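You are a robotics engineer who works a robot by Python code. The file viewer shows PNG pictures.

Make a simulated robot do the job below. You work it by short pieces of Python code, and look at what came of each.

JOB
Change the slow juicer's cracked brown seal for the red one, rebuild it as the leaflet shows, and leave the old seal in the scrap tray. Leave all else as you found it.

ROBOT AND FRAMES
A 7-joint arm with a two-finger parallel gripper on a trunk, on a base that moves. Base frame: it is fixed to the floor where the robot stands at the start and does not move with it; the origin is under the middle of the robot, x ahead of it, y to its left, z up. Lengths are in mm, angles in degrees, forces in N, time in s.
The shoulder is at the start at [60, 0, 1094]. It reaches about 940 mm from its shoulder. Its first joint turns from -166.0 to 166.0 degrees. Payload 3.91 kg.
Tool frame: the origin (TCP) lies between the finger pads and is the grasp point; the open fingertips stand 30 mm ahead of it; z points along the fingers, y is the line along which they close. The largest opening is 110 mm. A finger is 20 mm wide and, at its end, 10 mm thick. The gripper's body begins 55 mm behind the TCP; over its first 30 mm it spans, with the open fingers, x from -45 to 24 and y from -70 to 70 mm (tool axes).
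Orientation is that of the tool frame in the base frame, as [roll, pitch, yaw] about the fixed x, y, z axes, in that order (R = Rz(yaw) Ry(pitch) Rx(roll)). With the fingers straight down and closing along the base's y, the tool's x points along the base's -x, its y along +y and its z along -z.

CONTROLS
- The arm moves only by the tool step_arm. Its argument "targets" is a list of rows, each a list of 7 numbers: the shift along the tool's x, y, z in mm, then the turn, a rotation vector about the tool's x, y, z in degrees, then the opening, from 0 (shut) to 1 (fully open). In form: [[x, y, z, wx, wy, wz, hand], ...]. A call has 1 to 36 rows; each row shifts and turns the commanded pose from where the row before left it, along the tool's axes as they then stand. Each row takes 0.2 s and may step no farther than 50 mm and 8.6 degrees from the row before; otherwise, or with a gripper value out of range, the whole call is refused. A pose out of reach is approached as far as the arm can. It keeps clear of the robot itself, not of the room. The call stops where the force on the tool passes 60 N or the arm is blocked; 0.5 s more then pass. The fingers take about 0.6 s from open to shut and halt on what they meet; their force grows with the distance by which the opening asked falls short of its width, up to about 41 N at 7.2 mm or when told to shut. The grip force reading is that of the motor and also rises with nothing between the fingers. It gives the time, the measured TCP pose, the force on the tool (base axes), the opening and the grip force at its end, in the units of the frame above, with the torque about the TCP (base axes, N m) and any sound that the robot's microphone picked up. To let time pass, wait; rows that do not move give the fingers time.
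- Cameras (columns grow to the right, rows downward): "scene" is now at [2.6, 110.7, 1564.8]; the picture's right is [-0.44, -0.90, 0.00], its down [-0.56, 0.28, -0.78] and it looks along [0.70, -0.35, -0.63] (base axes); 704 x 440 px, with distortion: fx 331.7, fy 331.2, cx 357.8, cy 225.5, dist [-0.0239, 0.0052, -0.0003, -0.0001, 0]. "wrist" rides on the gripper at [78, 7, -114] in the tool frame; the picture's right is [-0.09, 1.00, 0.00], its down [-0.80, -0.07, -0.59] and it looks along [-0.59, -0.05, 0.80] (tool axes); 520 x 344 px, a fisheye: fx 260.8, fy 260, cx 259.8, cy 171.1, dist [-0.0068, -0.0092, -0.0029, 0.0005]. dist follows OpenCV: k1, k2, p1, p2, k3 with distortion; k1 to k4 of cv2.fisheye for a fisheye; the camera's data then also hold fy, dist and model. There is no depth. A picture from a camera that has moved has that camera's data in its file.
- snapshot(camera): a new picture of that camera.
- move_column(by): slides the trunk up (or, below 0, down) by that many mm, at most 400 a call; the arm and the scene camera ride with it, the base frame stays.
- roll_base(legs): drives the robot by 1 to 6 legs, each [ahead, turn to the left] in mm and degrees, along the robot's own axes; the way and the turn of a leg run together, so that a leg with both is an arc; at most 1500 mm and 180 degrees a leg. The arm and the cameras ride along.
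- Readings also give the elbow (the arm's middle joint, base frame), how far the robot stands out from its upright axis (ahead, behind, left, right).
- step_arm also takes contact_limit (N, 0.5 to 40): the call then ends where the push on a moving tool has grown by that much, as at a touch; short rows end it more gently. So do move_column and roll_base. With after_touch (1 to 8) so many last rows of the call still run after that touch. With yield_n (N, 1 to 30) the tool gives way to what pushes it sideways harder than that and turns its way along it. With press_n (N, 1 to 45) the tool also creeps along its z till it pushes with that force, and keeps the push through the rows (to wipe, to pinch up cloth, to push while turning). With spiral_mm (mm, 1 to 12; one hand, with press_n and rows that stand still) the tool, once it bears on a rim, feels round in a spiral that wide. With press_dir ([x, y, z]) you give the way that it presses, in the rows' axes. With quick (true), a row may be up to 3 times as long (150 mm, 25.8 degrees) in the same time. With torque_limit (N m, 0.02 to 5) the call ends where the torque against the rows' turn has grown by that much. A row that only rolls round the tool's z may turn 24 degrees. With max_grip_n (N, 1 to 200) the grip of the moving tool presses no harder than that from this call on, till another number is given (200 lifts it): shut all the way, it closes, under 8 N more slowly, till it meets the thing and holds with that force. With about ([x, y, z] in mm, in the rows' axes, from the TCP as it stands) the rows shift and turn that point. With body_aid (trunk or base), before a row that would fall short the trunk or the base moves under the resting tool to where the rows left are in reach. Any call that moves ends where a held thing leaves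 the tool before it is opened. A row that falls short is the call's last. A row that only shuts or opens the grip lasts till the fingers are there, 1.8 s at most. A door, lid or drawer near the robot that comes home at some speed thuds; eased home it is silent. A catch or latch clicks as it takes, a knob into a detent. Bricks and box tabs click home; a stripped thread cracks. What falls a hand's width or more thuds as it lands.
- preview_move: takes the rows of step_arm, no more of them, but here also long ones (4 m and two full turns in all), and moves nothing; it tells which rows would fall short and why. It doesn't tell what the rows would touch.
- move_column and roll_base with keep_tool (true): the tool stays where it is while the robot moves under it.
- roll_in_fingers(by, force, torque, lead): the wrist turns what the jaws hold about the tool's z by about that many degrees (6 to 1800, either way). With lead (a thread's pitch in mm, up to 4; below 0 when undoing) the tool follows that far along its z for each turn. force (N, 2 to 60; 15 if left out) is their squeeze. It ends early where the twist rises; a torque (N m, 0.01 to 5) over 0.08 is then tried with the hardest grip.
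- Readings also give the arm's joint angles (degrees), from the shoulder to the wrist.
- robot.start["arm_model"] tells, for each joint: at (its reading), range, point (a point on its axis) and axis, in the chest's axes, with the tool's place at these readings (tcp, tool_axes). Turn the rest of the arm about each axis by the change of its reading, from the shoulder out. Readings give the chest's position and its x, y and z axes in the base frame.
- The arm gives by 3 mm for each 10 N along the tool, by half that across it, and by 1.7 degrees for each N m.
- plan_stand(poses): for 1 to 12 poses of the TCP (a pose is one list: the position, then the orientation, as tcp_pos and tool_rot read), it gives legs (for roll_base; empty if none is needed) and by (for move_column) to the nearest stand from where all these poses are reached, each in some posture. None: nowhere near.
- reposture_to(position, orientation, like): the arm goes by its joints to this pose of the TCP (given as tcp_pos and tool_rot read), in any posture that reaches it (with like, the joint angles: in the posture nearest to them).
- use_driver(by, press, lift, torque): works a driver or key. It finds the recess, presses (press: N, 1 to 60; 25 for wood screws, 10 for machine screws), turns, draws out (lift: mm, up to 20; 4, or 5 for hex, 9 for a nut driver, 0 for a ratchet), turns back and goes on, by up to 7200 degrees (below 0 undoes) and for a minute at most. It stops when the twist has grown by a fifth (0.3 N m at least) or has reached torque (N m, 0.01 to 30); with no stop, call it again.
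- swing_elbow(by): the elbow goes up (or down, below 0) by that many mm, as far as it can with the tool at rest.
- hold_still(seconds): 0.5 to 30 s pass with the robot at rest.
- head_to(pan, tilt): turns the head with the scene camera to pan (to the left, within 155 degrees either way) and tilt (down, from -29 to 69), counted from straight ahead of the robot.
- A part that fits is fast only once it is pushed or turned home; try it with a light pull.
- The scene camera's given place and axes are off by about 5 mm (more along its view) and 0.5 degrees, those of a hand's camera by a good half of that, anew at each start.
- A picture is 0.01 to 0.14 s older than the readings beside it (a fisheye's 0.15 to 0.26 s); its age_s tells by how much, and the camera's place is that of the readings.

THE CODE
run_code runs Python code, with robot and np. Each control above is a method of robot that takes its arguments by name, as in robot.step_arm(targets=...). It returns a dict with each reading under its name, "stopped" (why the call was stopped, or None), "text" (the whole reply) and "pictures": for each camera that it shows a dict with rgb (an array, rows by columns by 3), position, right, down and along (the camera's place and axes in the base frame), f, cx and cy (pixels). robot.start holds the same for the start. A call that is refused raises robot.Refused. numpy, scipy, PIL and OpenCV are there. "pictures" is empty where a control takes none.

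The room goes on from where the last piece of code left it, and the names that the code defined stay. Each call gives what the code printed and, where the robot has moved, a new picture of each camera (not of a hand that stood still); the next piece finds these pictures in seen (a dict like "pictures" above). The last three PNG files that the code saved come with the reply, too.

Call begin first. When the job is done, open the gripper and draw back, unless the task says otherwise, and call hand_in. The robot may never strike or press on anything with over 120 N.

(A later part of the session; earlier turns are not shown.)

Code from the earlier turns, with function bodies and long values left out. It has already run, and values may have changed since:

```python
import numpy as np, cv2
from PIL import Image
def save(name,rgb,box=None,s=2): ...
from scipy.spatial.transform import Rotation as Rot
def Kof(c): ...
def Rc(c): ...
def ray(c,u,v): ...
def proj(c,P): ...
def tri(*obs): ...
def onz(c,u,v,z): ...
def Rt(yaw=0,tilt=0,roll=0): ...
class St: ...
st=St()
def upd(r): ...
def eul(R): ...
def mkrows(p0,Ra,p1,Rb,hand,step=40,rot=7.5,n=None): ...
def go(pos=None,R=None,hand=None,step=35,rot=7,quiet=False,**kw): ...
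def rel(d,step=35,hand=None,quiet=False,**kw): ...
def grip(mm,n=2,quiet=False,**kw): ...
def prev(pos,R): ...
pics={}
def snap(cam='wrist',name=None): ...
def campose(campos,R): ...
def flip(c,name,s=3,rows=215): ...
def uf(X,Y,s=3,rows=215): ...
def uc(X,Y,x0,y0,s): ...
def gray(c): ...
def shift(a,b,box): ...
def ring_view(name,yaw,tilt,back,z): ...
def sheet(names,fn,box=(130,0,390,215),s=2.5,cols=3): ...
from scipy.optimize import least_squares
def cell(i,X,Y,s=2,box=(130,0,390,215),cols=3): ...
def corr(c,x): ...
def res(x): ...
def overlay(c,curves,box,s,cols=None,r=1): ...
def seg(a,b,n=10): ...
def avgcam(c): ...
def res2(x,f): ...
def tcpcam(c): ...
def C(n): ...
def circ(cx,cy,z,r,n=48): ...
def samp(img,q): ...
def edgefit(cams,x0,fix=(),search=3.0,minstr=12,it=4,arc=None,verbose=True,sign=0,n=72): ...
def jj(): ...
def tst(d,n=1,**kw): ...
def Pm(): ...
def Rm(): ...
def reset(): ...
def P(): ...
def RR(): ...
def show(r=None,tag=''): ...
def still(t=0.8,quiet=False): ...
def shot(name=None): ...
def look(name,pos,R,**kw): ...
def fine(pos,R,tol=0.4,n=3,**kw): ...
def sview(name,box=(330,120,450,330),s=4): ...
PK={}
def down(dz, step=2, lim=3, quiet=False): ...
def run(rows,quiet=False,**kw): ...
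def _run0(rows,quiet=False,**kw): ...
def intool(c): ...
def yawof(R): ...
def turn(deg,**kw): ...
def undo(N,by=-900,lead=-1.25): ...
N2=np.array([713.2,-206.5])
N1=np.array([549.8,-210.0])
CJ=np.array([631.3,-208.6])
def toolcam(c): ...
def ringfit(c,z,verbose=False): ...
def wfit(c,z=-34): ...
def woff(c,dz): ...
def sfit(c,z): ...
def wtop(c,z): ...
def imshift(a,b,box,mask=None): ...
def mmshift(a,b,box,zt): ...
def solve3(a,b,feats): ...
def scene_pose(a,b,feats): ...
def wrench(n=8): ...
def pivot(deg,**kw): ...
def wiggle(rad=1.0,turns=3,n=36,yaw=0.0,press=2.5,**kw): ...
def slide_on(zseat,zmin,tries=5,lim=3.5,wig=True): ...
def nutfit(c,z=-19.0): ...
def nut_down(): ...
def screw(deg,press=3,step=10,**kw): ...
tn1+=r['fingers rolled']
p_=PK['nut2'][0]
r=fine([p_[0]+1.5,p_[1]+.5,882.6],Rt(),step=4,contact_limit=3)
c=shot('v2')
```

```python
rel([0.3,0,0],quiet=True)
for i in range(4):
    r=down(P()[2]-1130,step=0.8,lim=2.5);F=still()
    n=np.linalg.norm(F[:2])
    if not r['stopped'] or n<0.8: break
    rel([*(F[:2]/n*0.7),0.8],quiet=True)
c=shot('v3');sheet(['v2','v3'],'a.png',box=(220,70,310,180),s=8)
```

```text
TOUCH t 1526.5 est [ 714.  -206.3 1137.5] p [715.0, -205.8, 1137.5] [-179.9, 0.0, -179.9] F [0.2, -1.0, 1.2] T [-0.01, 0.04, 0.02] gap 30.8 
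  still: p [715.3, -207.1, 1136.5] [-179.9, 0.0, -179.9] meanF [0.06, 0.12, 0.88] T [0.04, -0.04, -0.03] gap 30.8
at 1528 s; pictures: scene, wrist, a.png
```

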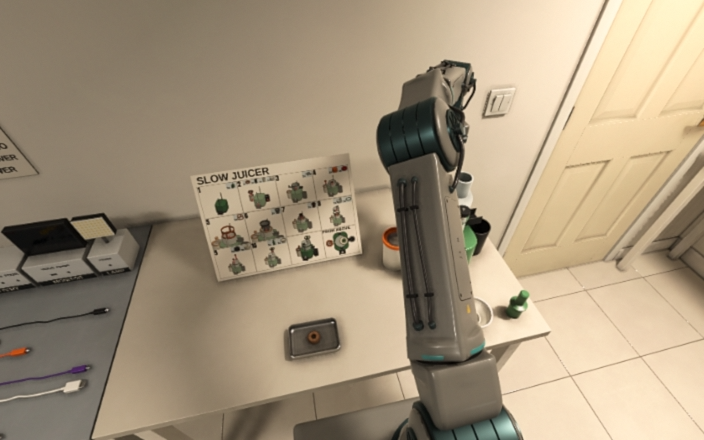

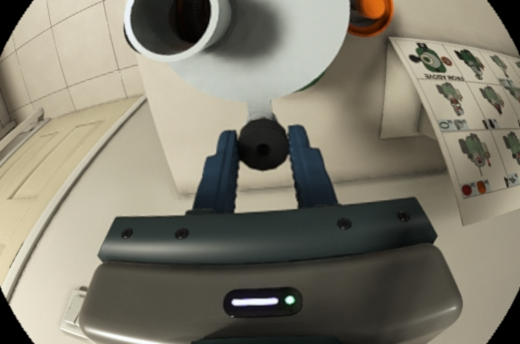

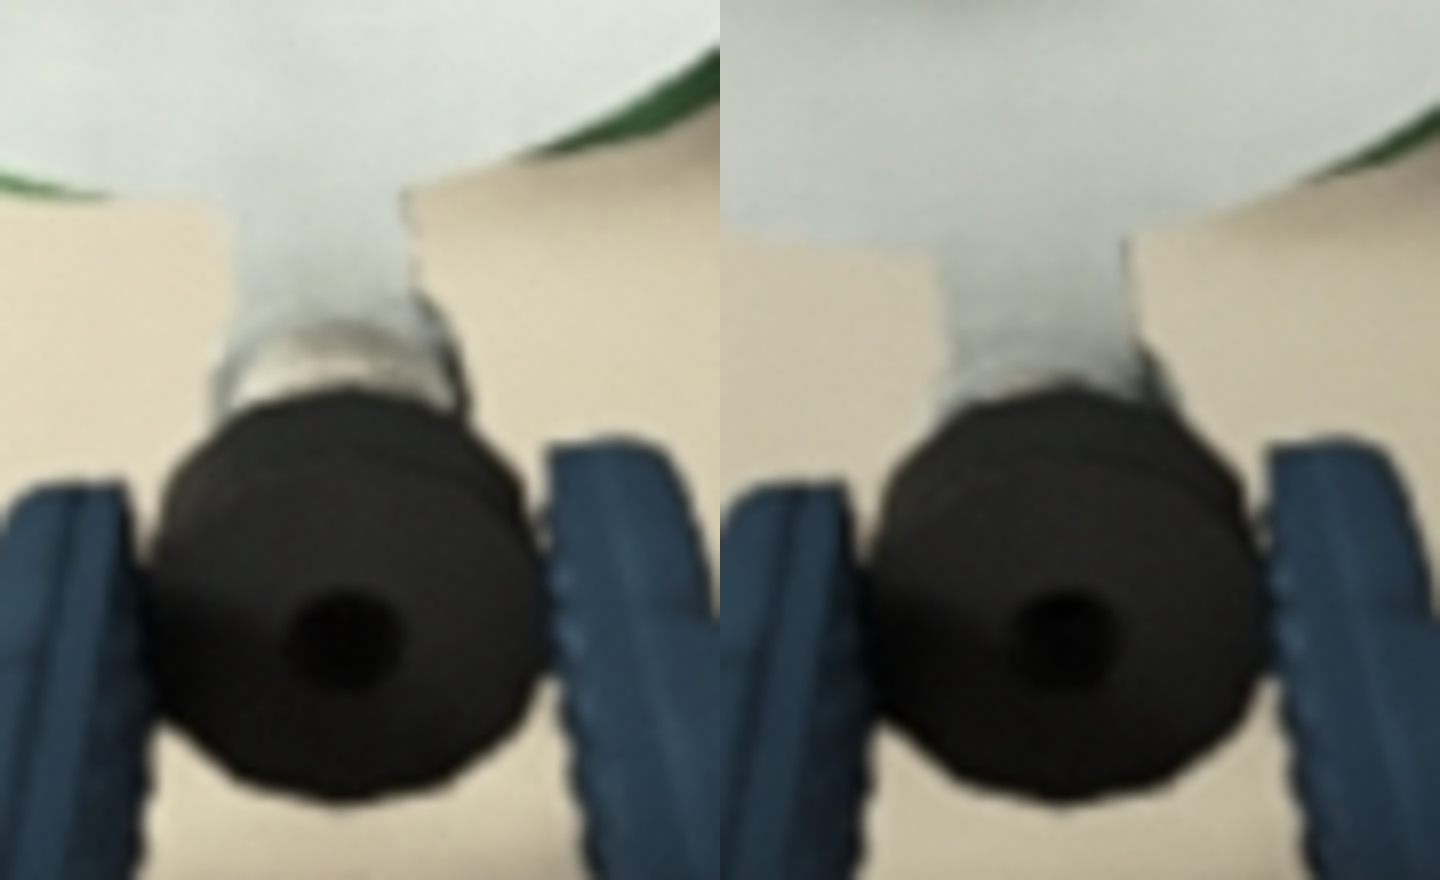

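```python
grip(48,n=3,quiet=True);rel([0,0,70],step=10,quiet=True)
go([620,-120,1210],Rt(-45,10),quiet=True,hand=1)
go([600,-90,1170],Rt(-80,30),quiet=True)
look('V0',[600,-90,1125],Rt(-78,42));jj()
c=C('V0');cur=[circ(*CJ,1085,61.5,90),circ(*CJ,1043,66.5,90),circ(*N1,1109.5,15.5),circ(*N2,1109.5,15.5)]
Image.fromarray(overlay(c,cur,(160,50,380,215),6)[::-1,::-1]).save('a.png')
```

```text
J [-59.0, 53.8, -79.5, 111.1, 20.3, 39.3, 58.4] elbow [301.9, 246.5, 1381.3] trunk [-607.0, 3.0]
at 1537 s; pictures: scene, wrist, a.png
```

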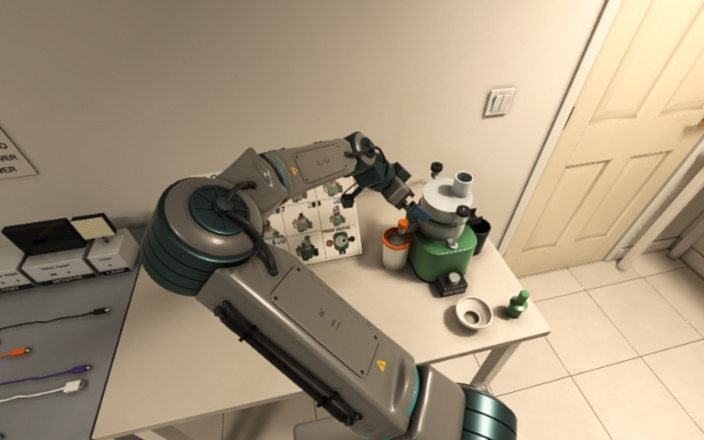

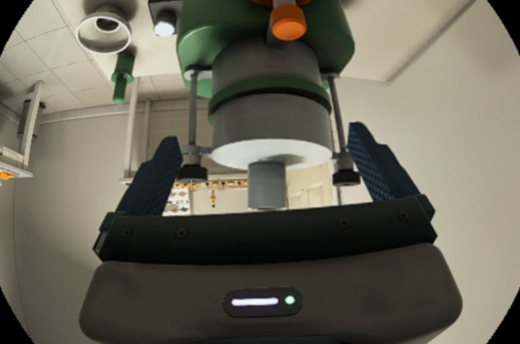

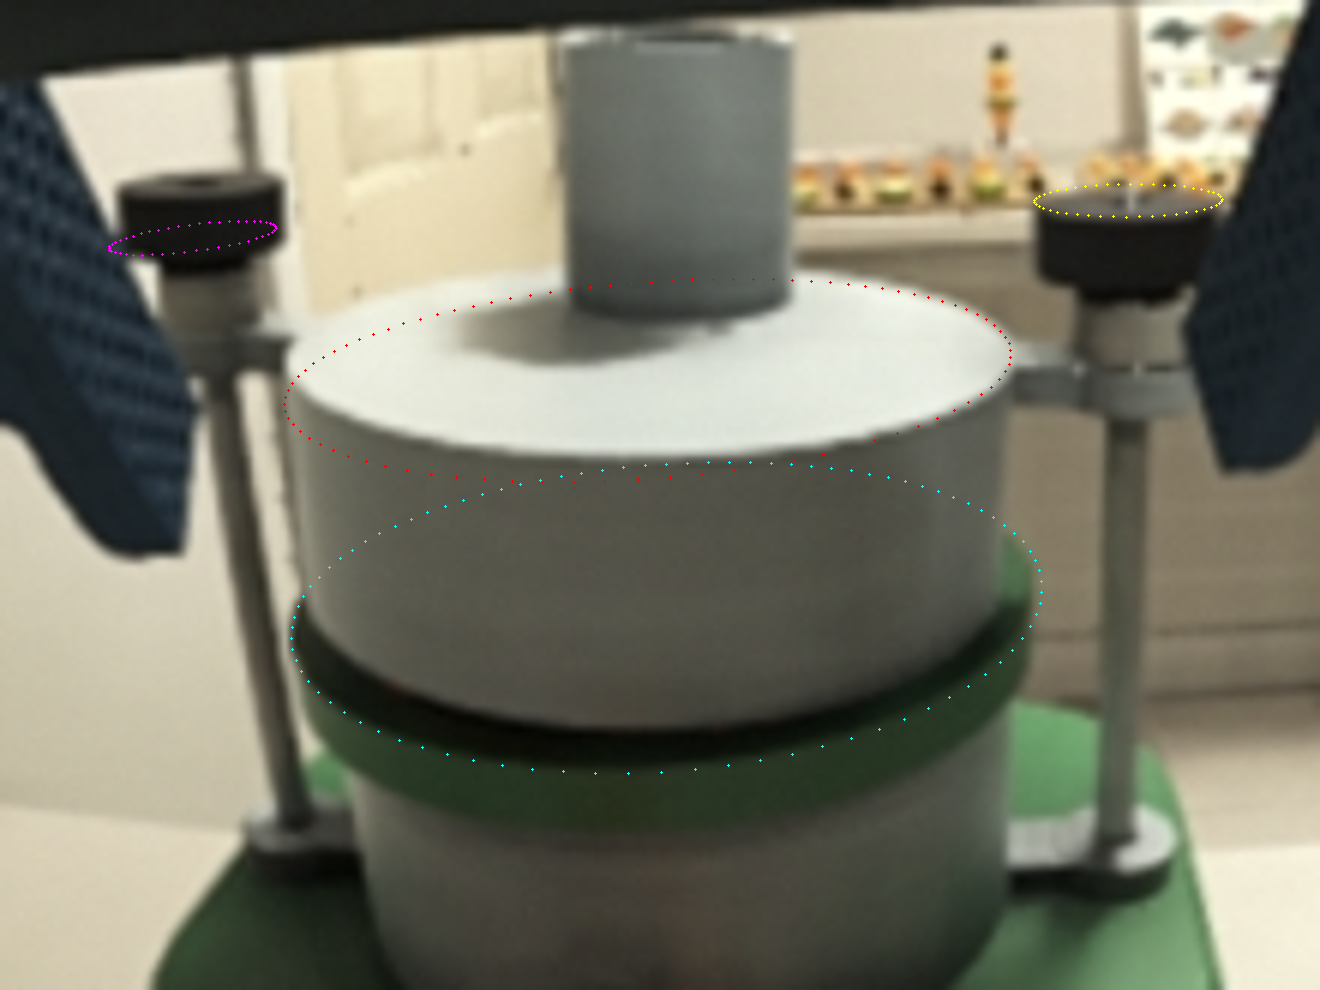

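```python
go([580,-100,1190],Rt(-60,20),quiet=True);go([550,-190,1200],Rt(),quiet=True,hand=46/110)
fine([549.7,-209.9,1165],Rt());r=fine([549.7,-209.9,1127.5],Rt(),step=6,contact_limit=4);c=shot('V1');print(nutfit(c,-18.5))
r=upd(robot.roll_in_fingers(by=-450,force=20,lead=-1.25));reset();show();jj();st.hand=r['finger_gap']/110;assert r['finger_gap']>38
st.vr=0.3
rel([0,0,60],step=10,quiet=True)
turn(-(yawof(RR())%360) if st.r['joint angles'][6]<-40 else -yawof(RR()));go([560,-170,1210],Rt(),quiet=True,hand=1)
go([600,-90,1170],Rt(-80,30),quiet=True)
look('V2',[600,-90,1125],Rt(-78,42));jj()
Image.fromarray(overlay(C('V2'),cur,(160,50,380,215),6)[::-1,::-1]).save('a.png')
```

```text
large innovation [-3.9 -2.2 -1. ]
[-1.79 -1.71]
 t 1581.8 est [ 549.3 -211.4 1129.6] p [549.3, -211.4, 1129.6] rot [180.0, -0.4, -90.2] F [-0.8, 0.3, 0.2] T [0.04, 0.02, -0.01] gap 48.0 gf 0.1  {'mean force': [-0.17, -0.03, 0.34], 'fingers rolled': -450.0, 'strokes': 4}
J [19.5, 21.9, -7.3, 102.7, 2.9, 55.5, -117.9] elbow [276.1, -65.4, 1499.6] trunk [-607.0, 3.0]
J [-42.2, 31.2, -46.9, 110.8, -29.0, 42.0, 100.0] elbow [294.2, 125.8, 1473.2] trunk [-607.0, 3.0]
at 1591 s; pictures: scene, wrist, a.png
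```

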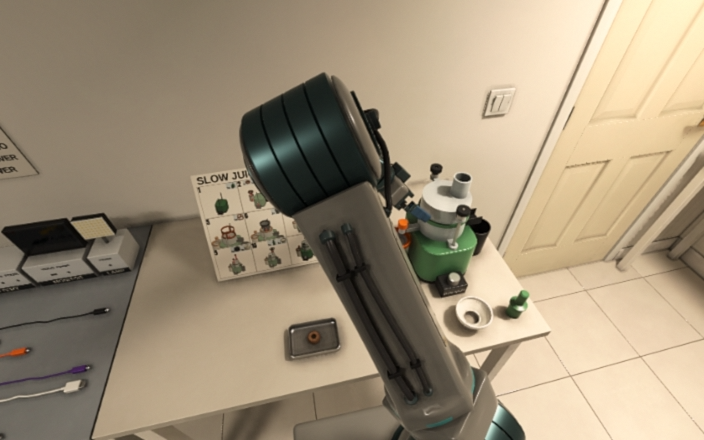

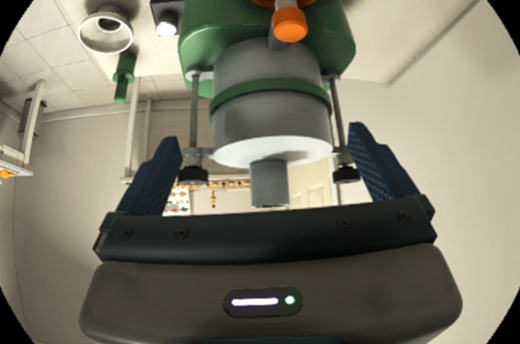

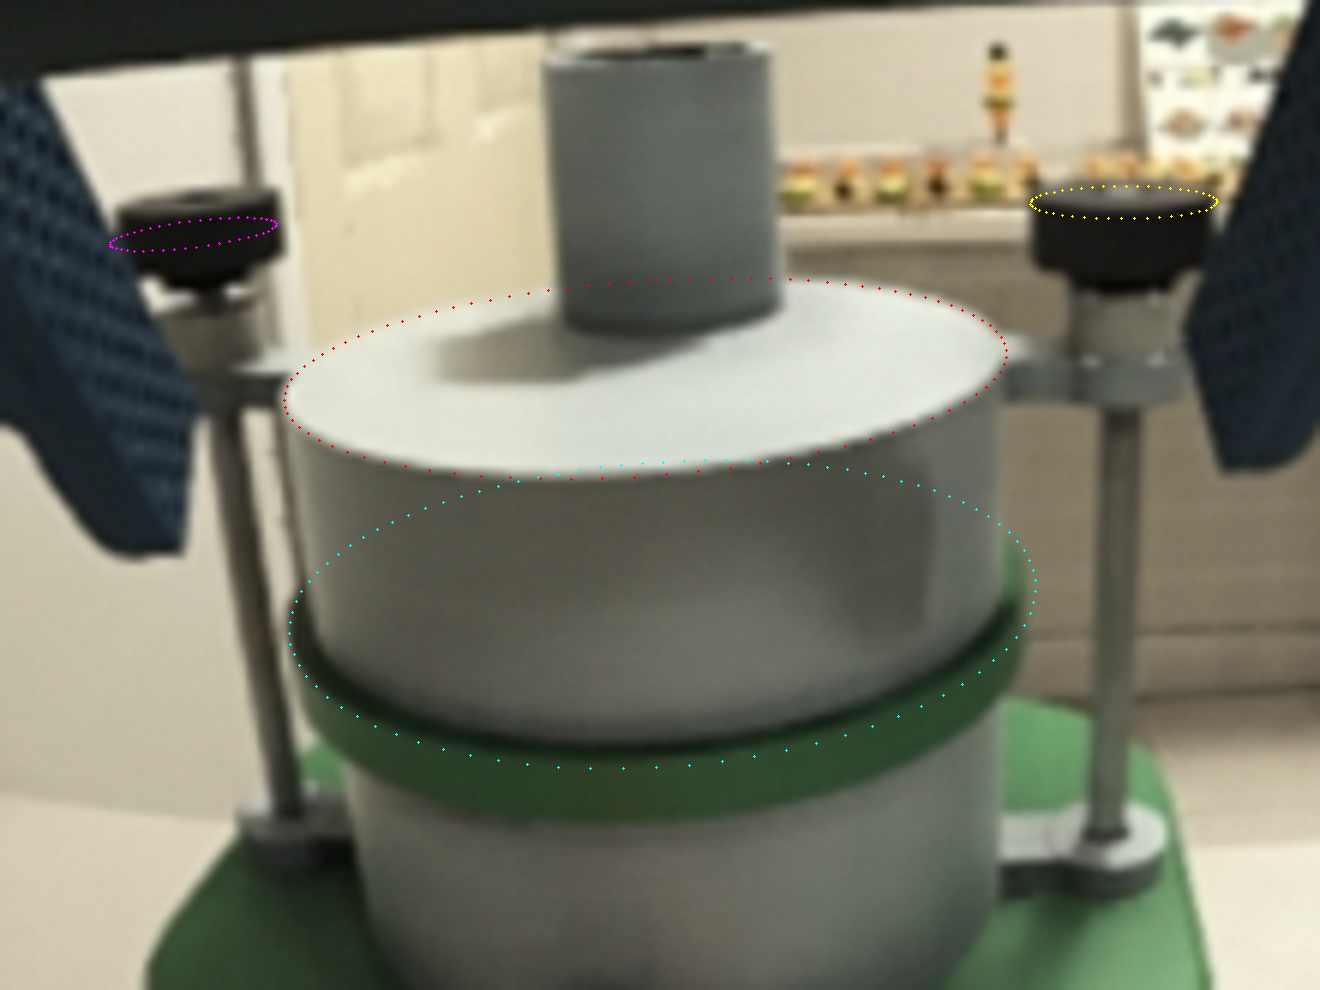

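```python
go([580,-100,1200],Rt(-60,20),quiet=True);go([680,-190,1210],Rt(),quiet=True,hand=46/110)
fine([713.4,-206.4,1190],Rt());r=fine([713.4,-206.4,1132.7],Rt(),step=6,contact_limit=4);c=shot('V3');e=nutfit(c,-19);print(e)
grip(0,n=6,max_grip_n=25);F=still();jj()
for i in range(3):
    r=screw(50,torque_limit=0.25)
    if r['stopped']: break
F,T=wrench(3);print(F,T);jj()
r=rel([0,0,3],step=0.6,contact_limit=6);still()
sheet(['m1','V3'],'a.png',box=(220,80,310,190),s=7)
```

```text
[0.14 1.18]
 t 1604.1 est [ 713.4 -206.4 1132.7] p [713.8, -206.1, 1134.2] rot [-179.9, 0.2, 179.9] F [0.4, 2.9, 1.0] T [0.06, 0.02, 0.01] gap 31.0 gf 24.1  {'mean force': [0.15, 1.35, 0.17]}
  still: p [713.8, -206.1, 1134.2] [-179.9, 0.2, 179.9] meanF [0.29, 2.53, 0.27] T [0.03, -0.01, -0.01] gap 31.0 
J [11.4, 44.9, -14.6, 63.4, 10.8, 72.8, -24.9] elbow [396.0, -67.5, 1407.1] trunk [-607.0, 3.0]
 t 1606.4 est [ 713.4 -206.4 1134.1] p [713.7, -206.2, 1134.1] rot [-179.9, 0.2, 130.2] F [1.0, 1.4, 1.4] T [0.03, 0.08, -0.01] gap 31.0 gf 23.3  
 t 1607.8 est [ 713.4 -206.4 1133.1] p [713.5, -206.6, 1133.1] rot [-179.9, 0.1, 80.2] F [0.4, 1.3, 2.9] T [-0.03, 0.05, 0.0] gap 31.0 gf 23.4  
 t 1609.2 est [ 713.4 -206.4 1132.9] p [713.3, -206.5, 1132.9] rot [-180.0, 0.1, 30.1] F [0.8, 0.1, 3.1] T [-0.01, 0.02, 0.04] gap 31.0 gf 22.8  
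[0.6  0.38 3.18] [ 0.02 -0.01  0.02]
J [-1.9, 50.4, -42.8, 63.2, 32.3, 77.6, 113.4] elbow [423.2, -14.8, 1384.3] trunk [-607.0, 3.0]
 t 1612.0 est [ 713.4 -206.4 1135.9] p [713.4, -206.5, 1132.9] rot [-179.9, 0.2, 30.1] F [-3.6, 0.7, -0.2] T [-0.04, -0.05, 0.03] gap 31.0 gf 23.1  
  still: p [713.4, -206.5, 1132.9] [-179.9, 0.4, 30.2] meanF [-3.39, 1.46, 0.01] T [-0.07, -0.06, 0.06] gap 31.0
at 1613 s; pictures: scene, wrist, a.png
```

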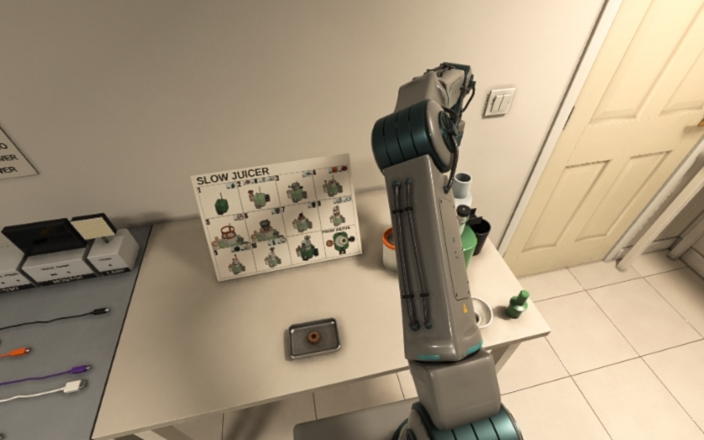

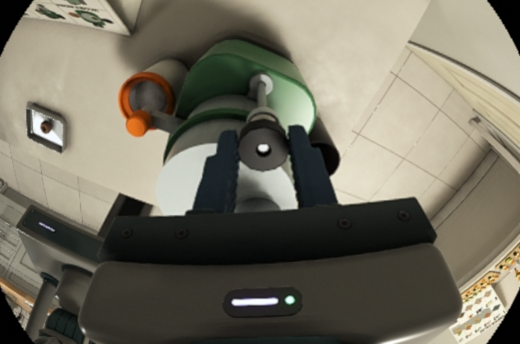

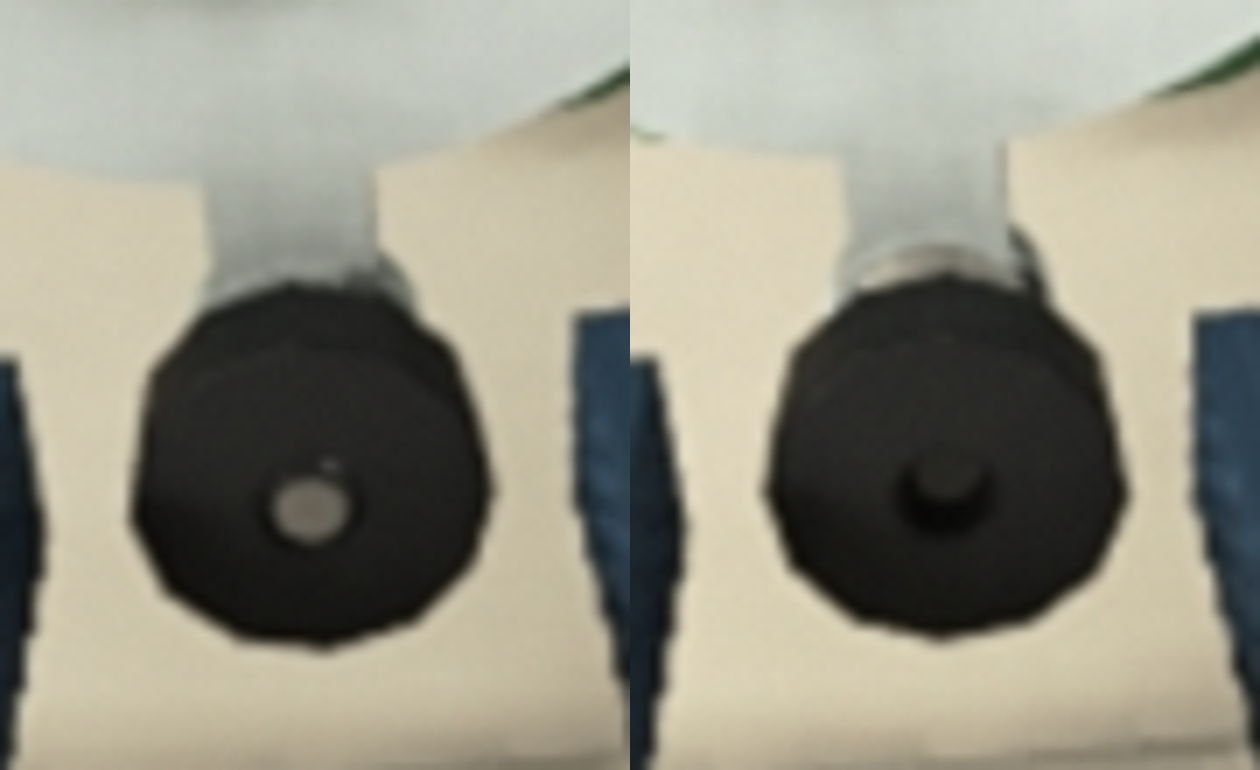

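```python
rel([0,0,-2.2],quiet=True);grip(44,n=3,quiet=True);st.vp=0.6;turn(150);fine([713.4,-206.3,1132.5],Rt())
tn2=150
r=upd(robot.roll_in_fingers(by=880,force=15,lead=1.25,torque=0.07));reset();show();jj();tn2+=r['fingers rolled'];st.hand=r['finger_gap']/110
st.vr=0.3;y=yawof(RR());turn(-y if y<0 else 360-y);fine([713.4,-206.3,1129.3],Rt())
c=shot('V4');print(nutfit(c,-19),tn2/360);sheet(['m1','V4'],'a.png',box=(220,80,310,190),s=7)
```

```text
t 1669.3 est [ 713.2 -206.8 1129. ] p [713.2, -206.8, 1129.0] rot [179.6, 0.4, 19.4] F [0.2, -0.8, -0.9] T [0.01, -0.03, 0.01] gap 48.1 gf 0.0  {'mean force': [-0.01, -0.17, -0.03], 'fingers rolled': 880.0, 'strokes': 6}
J [1.6, 48.4, -34.2, 63.5, 25.2, 75.1, 127.8] elbow [412.5, -30.4, 1390.9] trunk [-607.0, 3.0]
[0.1 0.2] 2.861111111111111
at 1673 s; pictures: scene, wrist, a.png
```

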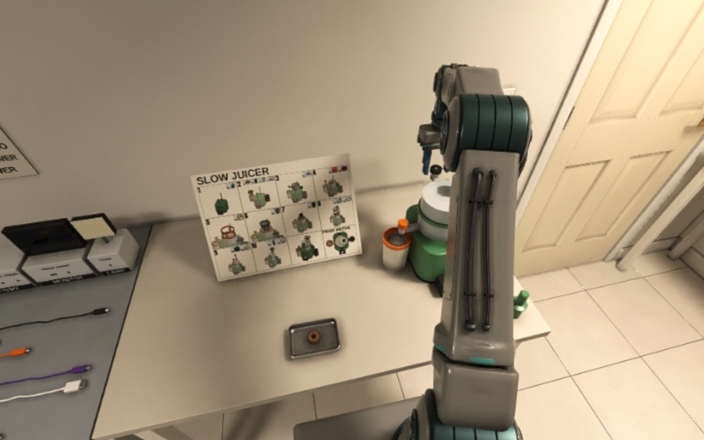

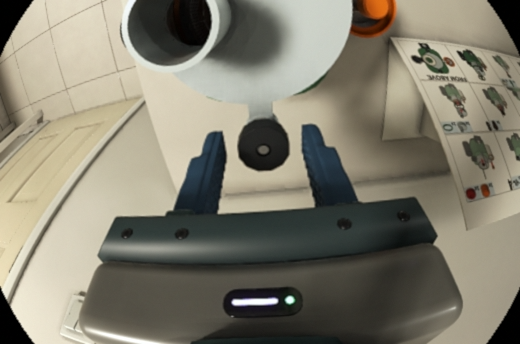

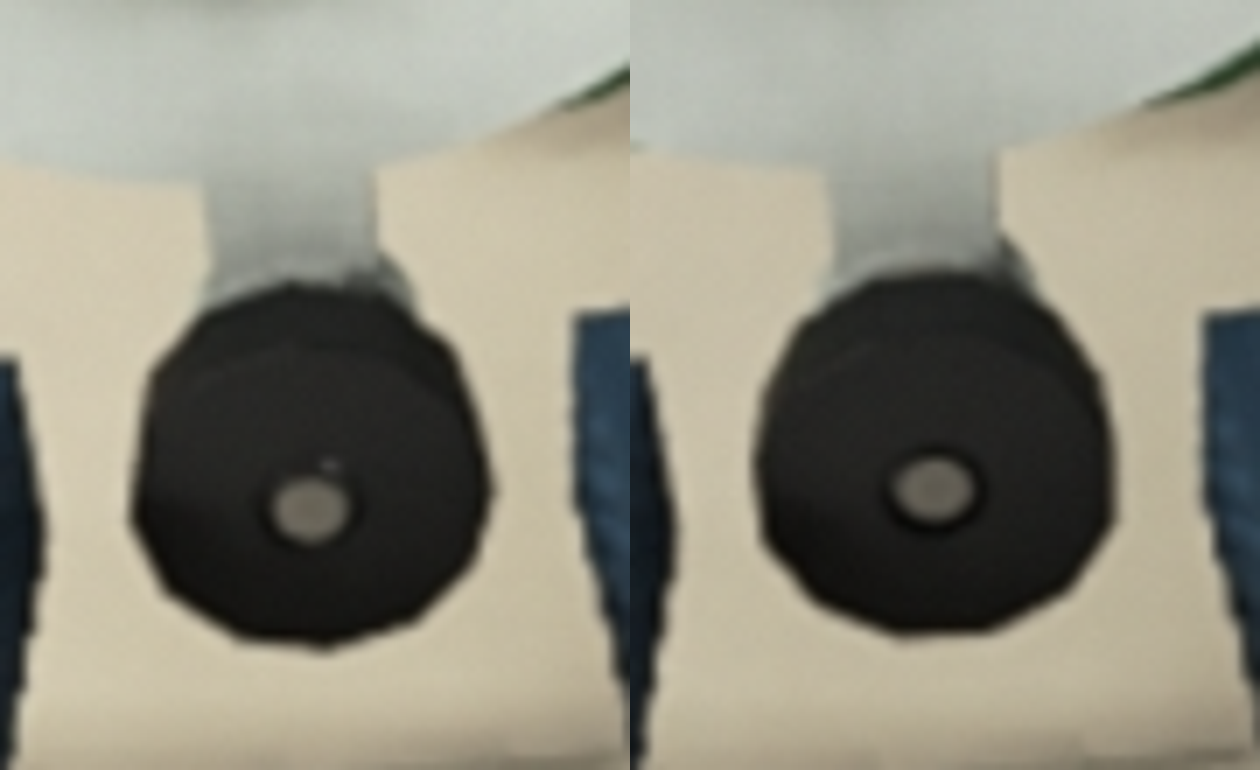

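```python
fine([713.4,-206.3,1128.7],Rt())
r=upd(robot.roll_in_fingers(by=540,force=15,lead=1.25,torque=0.07));reset();show();jj();tn2+=r['fingers rolled'];st.hand=r['finger_gap']/110
st.vr=0.3;y=yawof(RR());j7=st.r['joint angles'][6];turn(-y if (y<0 or j7<40) else 360-y);fine([713.4,-206.3,1127.7],Rt())
c=shot('V5');print(nutfit(c,-18.2),tn2/360);sheet(['m1','V5'],'a.png',box=(220,80,310,190),s=7)
```

```text
t 1702.6 est [ 713.2 -206.3 1125.5] p [713.2, -206.3, 1125.5] rot [180.0, -0.3, 73.1] F [-0.3, 0.3, 0.4] T [0.01, 0.0, -0.01] gap 47.5 gf 0.0 STOP:the twist at the wrist rose to the torque asked for {'mean force': [-0.09, 0.17, -0.13], 'fingers rolled': 337.0, 'strokes': 4}
J [7.9, 46.1, -21.6, 63.8, 16.4, 72.9, 78.6] elbow [405.0, -53.9, 1398.2] trunk [-607.0, 3.0]
[-0.01 -0.05] 3.797222222222222
at 1706 s; pictures: scene, wrist, a.png
```

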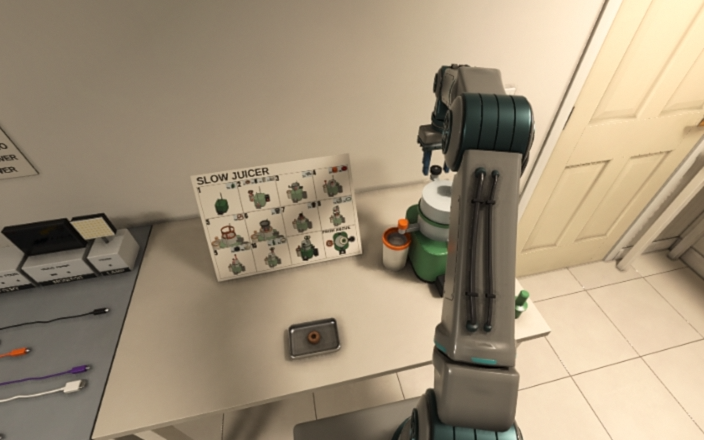

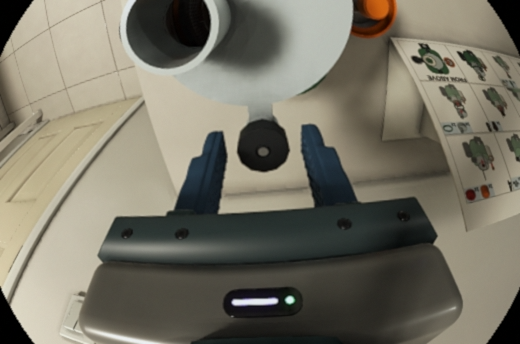

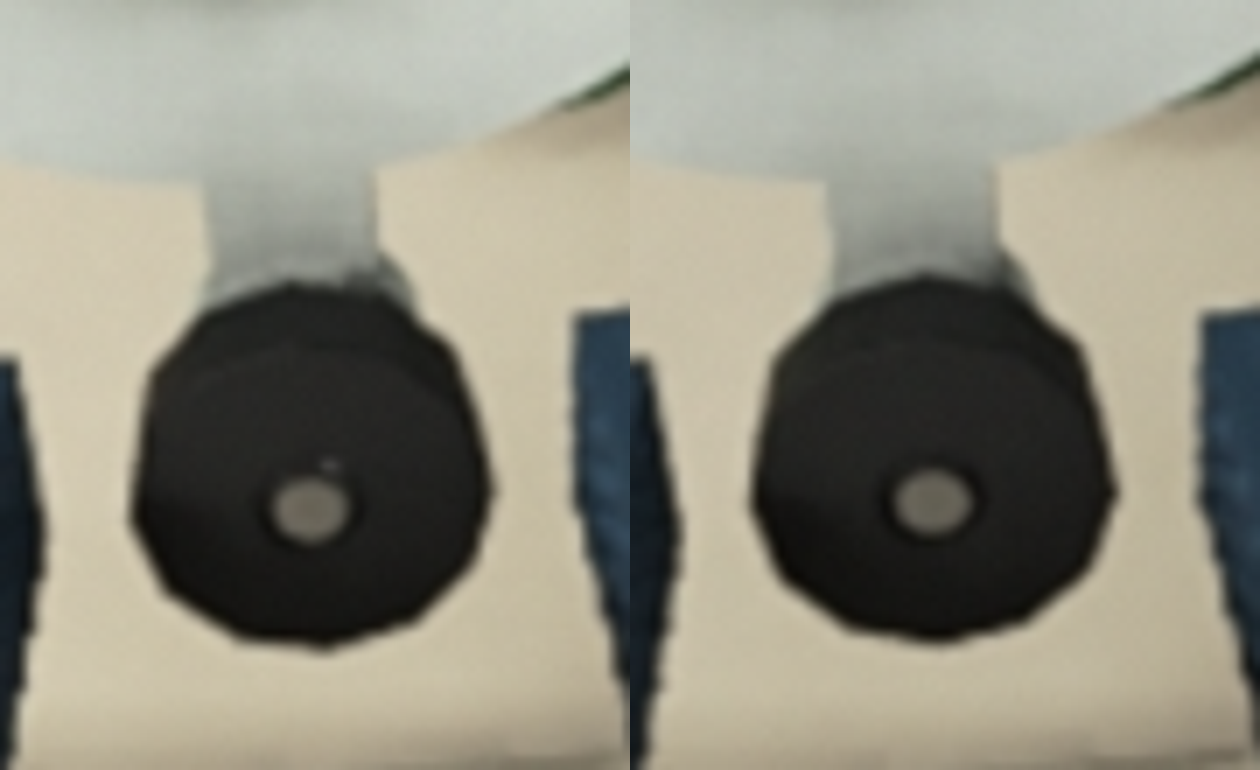

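```python
def tz(n=3):
    return wrench(n)[1][2]
grip(0,n=6,max_grip_n=30,quiet=True);print('T0',tz())
for i in range(3):
    run([[0,0,-0.05,0,0,-7.5,0]]*2,quiet=True);print(-15*(i+1),round(tz(2),3),st.r['mean force'])
tn2-=45
grip(46,n=3,quiet=True);rel([0,0,70],step=10,quiet=True)
go([549.7,-210,1200],Rt(90),quiet=True);fine([549.7,-210,1160],Rt(90));fine([549.7,-210,1128],Rt(90),step=6,contact_limit=4)
for i in range(3):
    e=nutfit(shot('V6'),-18);print(e)
    if np.linalg.norm(e)<0.6: break
    rel([*(Rot.from_euler('z',90,degrees=True).as_matrix()[:2,:2]@e*0.8),0],quiet=True)
grip(0,n=6,max_grip_n=30,quiet=True);F,T=wrench(3);print(F,T);jj()
a=0
while a<200:
    r=run([[0,0,0.02,0,0,5,0]]*2,quiet=True);a+=10;t_=tz(2);print(a,round(t_,3),st.r['mean force'],st.r['finger_gap'])
    if t_>0.11: break
```

```text
T0 0.013333333333333334
-15 -0.015 [-1.74, 0.54, -2.96]
-30 0.035 [0.91, 0.31, -5.76]
-45 0.04 [0.9, 0.41, -5.21]
[0.58 0.61]
[-1.32 -0.08]
[ 0.72 -0.43]
[-0.08  0.19  0.41] [ 0.    0.   -0.01]
J [39.8, 22.8, 18.1, 102.5, -8.6, 56.1, -108.2] elbow [253.8, -106.0, 1498.3] trunk [-607.0, 3.0]
10 0.005 [-0.28, -0.16, 2.19] 31.0
20 0.025 [-0.3, -0.16, 2.62] 31.0
30 0.03 [0.14, -0.13, 2.7] 31.0
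40 0.02 [0.18, 0.16, 2.71] 31.0
50 0.025 [-0.21, 0.36, 2.49] 31.0
60 0.035 [-2.28, 0.78, 3.18] 31.0
70 0.05 [-2.26, 0.84, 0.77] 31.0
80 0.0 [-2.69, 0.97, 2.81] 31.0
90 0.05 [-2.22, 2.25, 2.69] 31.0
100 0.03 [-2.44, 1.76, 2.79] 31.0
110 0.02 [-1.79, 3.95, 2.76] 31.0
120 0.045 [-2.19, 2.16, 2.58] 31.0
130 0.06 [0.06, 2.16, 2.8] 31.0
140 0.045 [-2.12, 2.92, 2.71] 31.0
150 0.05 [0.79, 3.11, 0.37] 31.0
160 0.06 [0.43, 3.94, 0.1] 31.0
170 0.09 [-1.51, 3.56, 0.35] 31.0
180 0.065 [-1.4, 4.59, 0.42] 31.1
190 0.09 [0.64, 4.15, 2.7] 31.1
200 0.065 [0.78, 4.44, 2.89] 31.1
at 1766 s; pictures: scene, wrist
```

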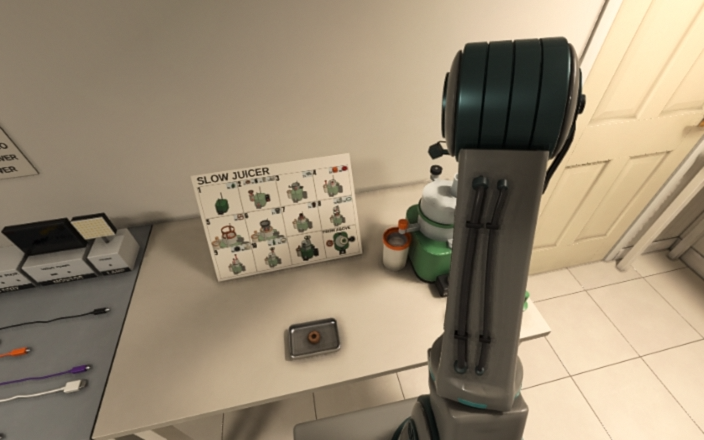

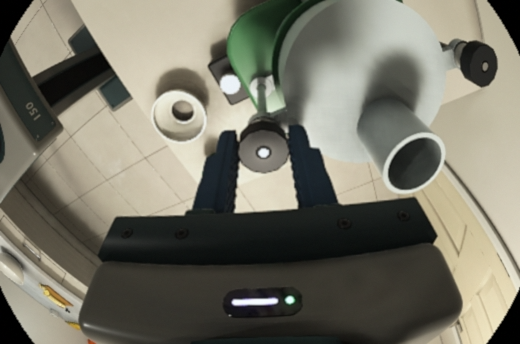

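```python
tn1=tn1-450+200
def to_nut(N,yaw=70,z=1127.5):
    grip(46,n=3,quiet=True);rel([0,0,1200-P()[2]],step=12,quiet=True)
    y=yawof(RR());turn(yaw-y)
    go([*N,1200],Rt(yaw),quiet=True);fine([*N,1160],Rt(yaw));fine([*N,z],Rt(yaw),step=6,contact_limit=4)
    Q=Rot.from_euler('z',yaw,degrees=True).as_matrix()[:2,:2]
    e=nutfit(shot('V7'),1109.4-z)
    if np.linalg.norm(e)>0.7: rel([*(Q@e*0.6),0],quiet=True)
    grip(0,n=6,max_grip_n=40,quiet=True);F,T=wrench(2);print('e',e,'F',F,'T',T)
def tighten(maxdeg,tmax,step=15):
    a=0;out=[]
    while a<maxdeg:
        r=run([[0,0,1.25*step/720,0,0,step/2,0]]*2,quiet=True);a+=step;t_=tz(3);out.append((a,round(float(t_),3)))
        if r['stopped'] or t_>tmax: break
    print(out,st.r['mean force'],{k:v for k,v in st.r.items() if 'sound' in k or 'heard' in k});return a
to_nut([713.4,-206.3]);tn2+=tighten(150,0.2);print(tn1/360,tn2/360)
c=shot('V8');sheet(['V7','V8'],'a.png',box=(220,80,310,190),s=7)
```

```text
e [ 2.54 -0.39] F [-0.57 -0.13  0.24] T [-0.    0.02  0.02]
[(15, 0.03), (30, -0.013), (45, 0.027), (60, 0.05), (75, 0.033), (90, 0.073), (105, 0.06), (120, 0.093), (135, 0.127), (150, 0.123)] [-0.7, -1.98, -2.26] {}
3.875 4.088888888888889
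at 1806 s; pictures: scene, wrist, a.png
```

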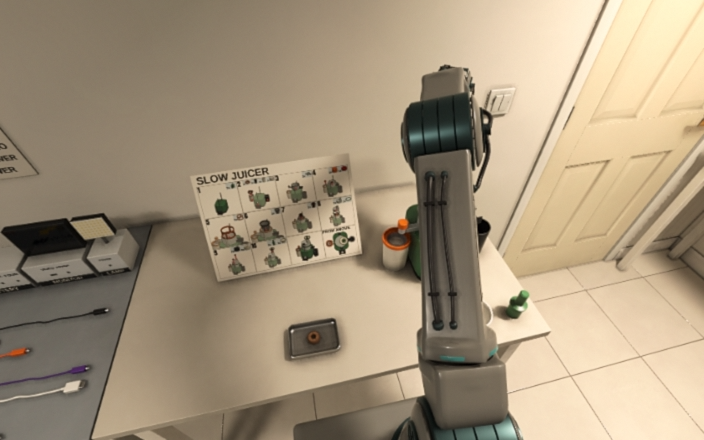

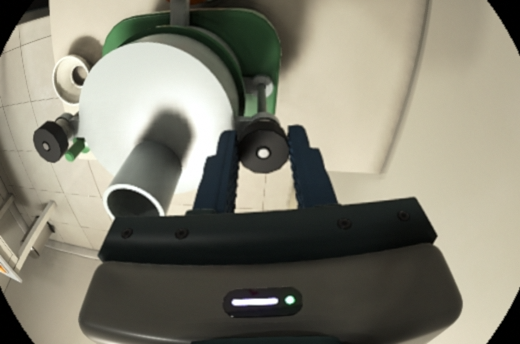

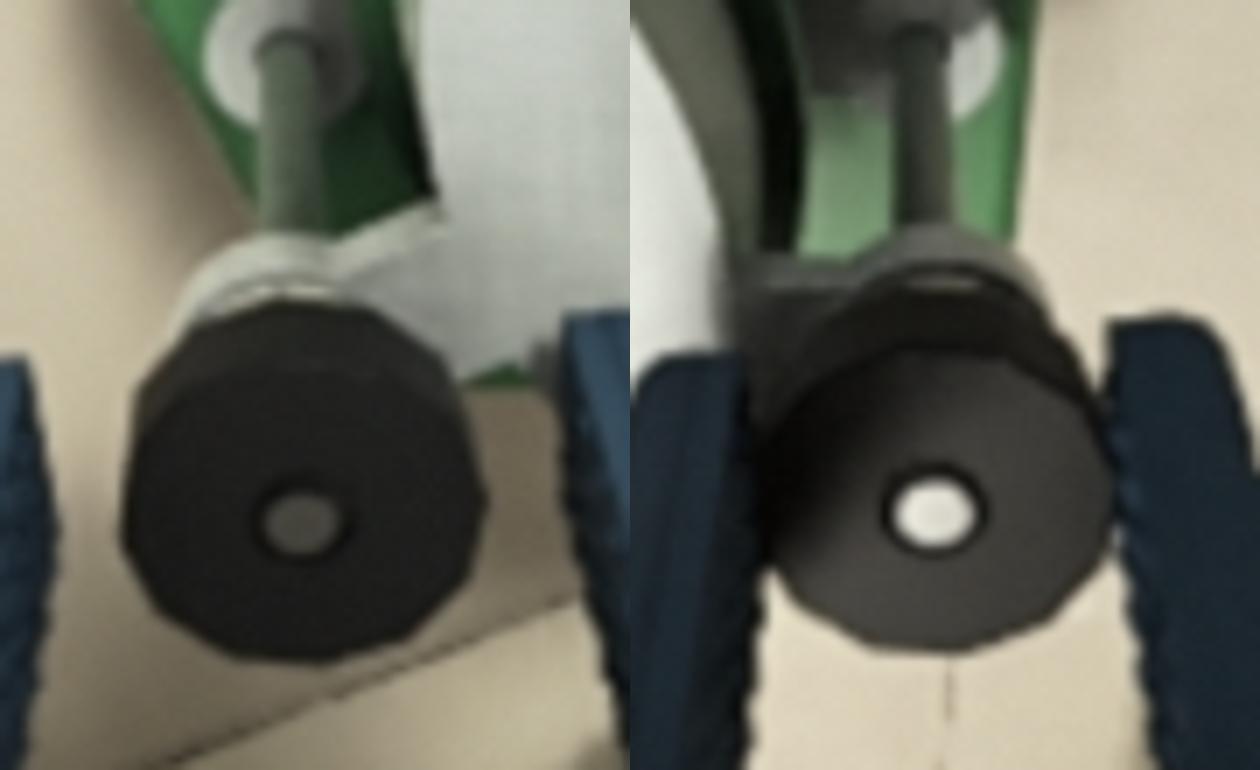

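```python
to_nut([549.7,-210.0]);tn1+=tighten(135,0.125);print(tn1/360,tn2/360)
grip(46,n=3,quiet=True);turn(-yawof(RR()));fine([549.9,-210.1,1127.5],Rt());shot('W1')
rel([0,0,72],step=12,quiet=True);go([713.0,-206.6,1200],Rt(),quiet=True);fine([713.0,-206.6,1160],Rt());fine([713.0,-206.6,1127.5],Rt(),step=6,contact_limit=4);shot('W2')
def protrusion(c,z=-18.0):
    t=toolcam(c);g=gray(c);e=nutfit(c,z)
    # polygon fit on far half
    img=cv2.GaussianBlur(g,(0,0),0.6)[...,None]
    ang=np.radians(np.arange(-100,101,2.0));pts=[];A=[]
    for a in ang:
        rr=np.arange(13,18.5,0.1);Q=np.stack([e[0]+rr*np.cos(a),e[1]+rr*np.sin(a),np.full(len(rr),z)],1);v=samp(img,proj(t,Q))[:,0];d=v[6:]-v[:-6];j=d.argmax()
        if d[j]>12 and abs(a)<np.radians(85): pts.append(Q[j+3,:2])
    pts=np.array(pts)
    def f(x):
        d=pts-x[:2];a=np.arctan2(d[:,1],d[:,0]);r=np.hypot(*d.T);return r*np.cos((a-x[2]+np.pi/12)%(np.pi/6)-np.pi/12)-15.35
    s=min([least_squares(f,[*e,a0],loss='soft_l1',f_scale=.2) for a0 in np.radians([0,8,15,23])],key=lambda s:s.cost)
    u,v=proj(t,[*s.x[:2],z+1.5])[0];yy,xx=np.mgrid[:344,:520]
    for _ in range(8):
        m=(xx-u)**2+(yy-v)**2<7.5**2;lo=np.percentile(g[m],10);hi=np.percentile(g[m],90);w=np.clip((g-lo)/(hi-lo)-0.3,0,0.4)*m;u=(w*xx).sum()/w.sum();v=(w*yy).sum()/w.sum()
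    zz=np.arange(-6,6,0.05);q=proj(t,np.stack([np.full(len(zz),s.x[0]),np.full(len(zz),s.x[1]),z+zz],1));return round(zz[np.argmin(abs(q[:,1]-v))],2),round(float(np.std(s.fun)),2)
for n in ('n1','n3','u4','u5','V1','W1','m1','m2','V4','V5','V7','W2'): print(n,protrusion(pics[n]))
sheet(['n1','W1','m1','W2'],'a.png',box=(230,110,300,180),s=8,cols=2)
```

```text
e [ 0.83 -0.54] F [-0.28  0.28  0.23] T [0.   0.   0.08]
[(15, 0.123), (30, 0.103), (45, 0.133)] [0.41, 3.32, 0.35] {}
4.0 4.088888888888889
n1 (np.float64(1.1), 0.14)
n3 (np.float64(-0.1), 0.56)
u4 (np.float64(0.25), 0.2)
u5 (np.float64(2.15), 0.16)
V1 (np.float64(1.4), 0.16)
W1 (np.float64(1.1), 0.16)
m1 (np.float64(1.2), 0.15)
m2 (np.float64(0.65), 0.34)
V4 (np.float64(-0.2), 0.16)
V5 (np.float64(1.05), 0.15)
V7 (np.float64(0.75), 0.49)
W2 (np.float64(0.8), 0.17)
at 1840 s; pictures: scene, wrist, a.png
```

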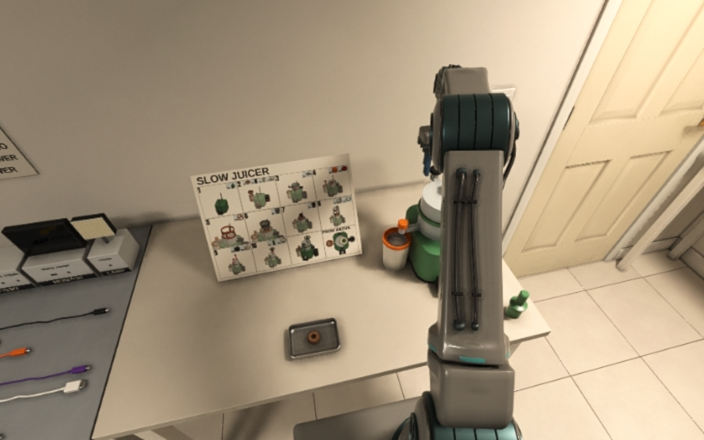

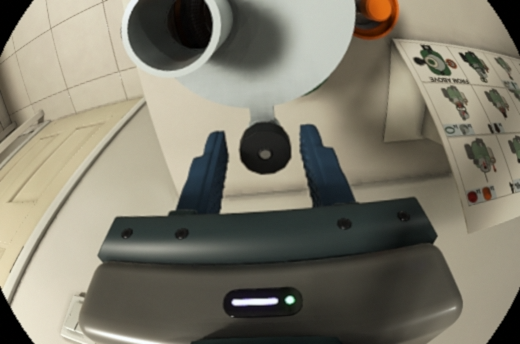

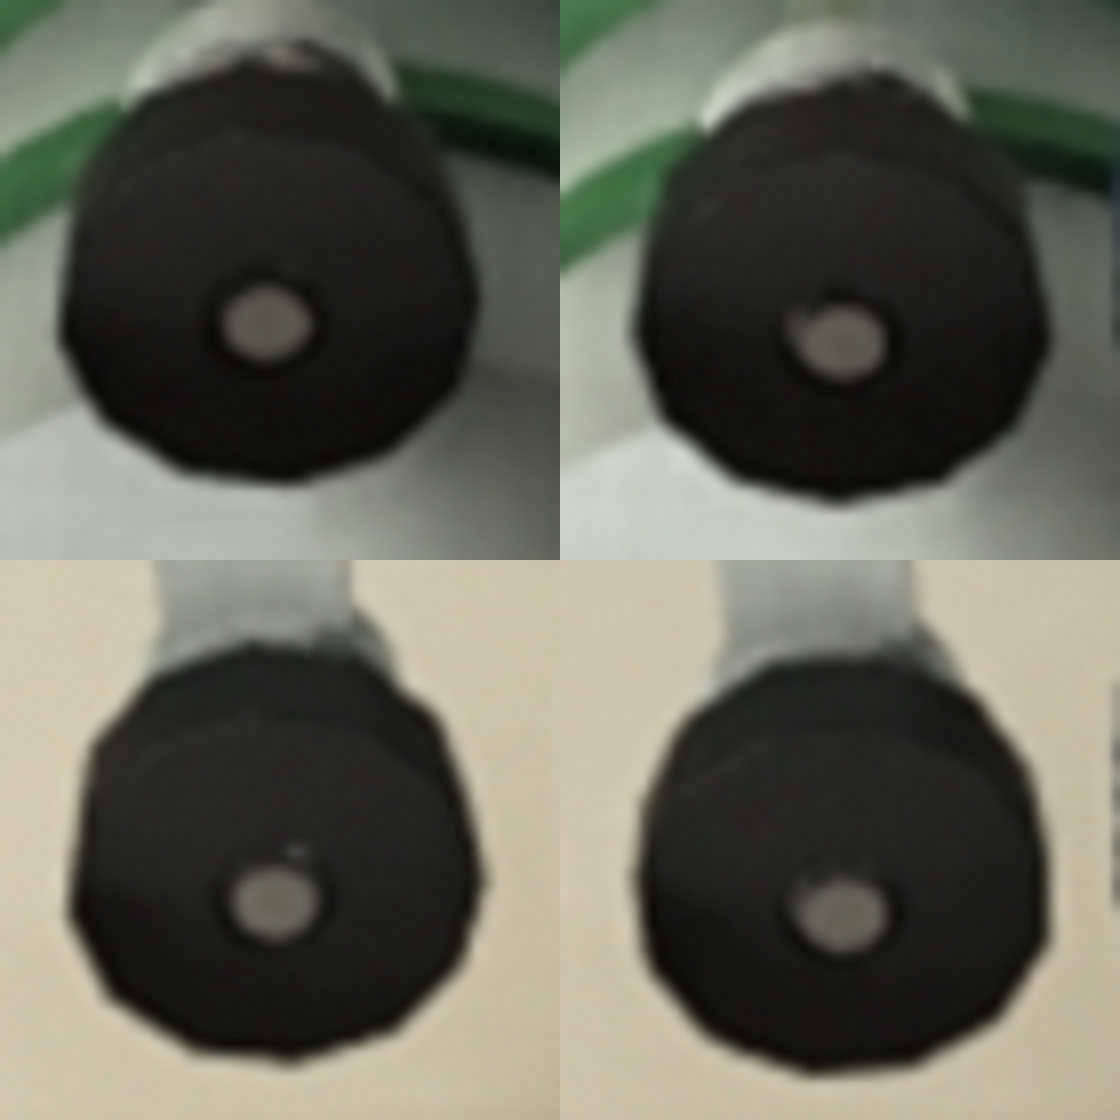

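```python
rel([0,0,75],step=12,quiet=True);go([632,-240.6,1205],Rt(),quiet=True,hand=1);fine([632,-240.6,1195],Rt());shot('X0')
ch=edgefit([toolcam(pics['X0'])],[0,0,1137-1195,18.35],sign=1,search=3,fix=(3,))
go([600,-130,1210],Rt(-45,10),quiet=True);go([600,-90,1170],Rt(-80,30),quiet=True)
look('X1',[600,-90,1125],Rt(-78,42))
Image.fromarray(overlay(C('X1'),cur,(160,50,380,215),6)[::-1,::-1]).save('a.png')
go([560,-100,1200],Rt(-50,20),quiet=True);go([470,-200,1200],Rt(0,10),quiet=True);look('X2',[440,-215,1130],Rt(0,40))
go([420,-225,1130],Rt(),quiet=True)
p_=PK['hopper'][0];go([*p_[:2],990],Rt(),quiet=True);fine([*p_[:2],945],Rt(),step=15)
r=fine([*p_[:2],904.6],Rt(),step=5,contact_limit=3);shot('X3');jj()
sheet(['J2','X2'],'b.png',box=(190,20,350,215),s=4.5);sheet(['hg','pk_hopper','X3'],'c.png',box=(170,60,360,215),s=2.7)
```

```text
[ -0.55   1.15 -57.41  18.35] n 72 med 0.24
J [24.4, 37.9, -14.6, 130.8, 36.9, 15.0, -72.2] elbow [344.3, -117.7, 1439.7] trunk [-607.0, 3.0]
at 1867 s; pictures: scene, wrist, a.png, b.png, c.png
```

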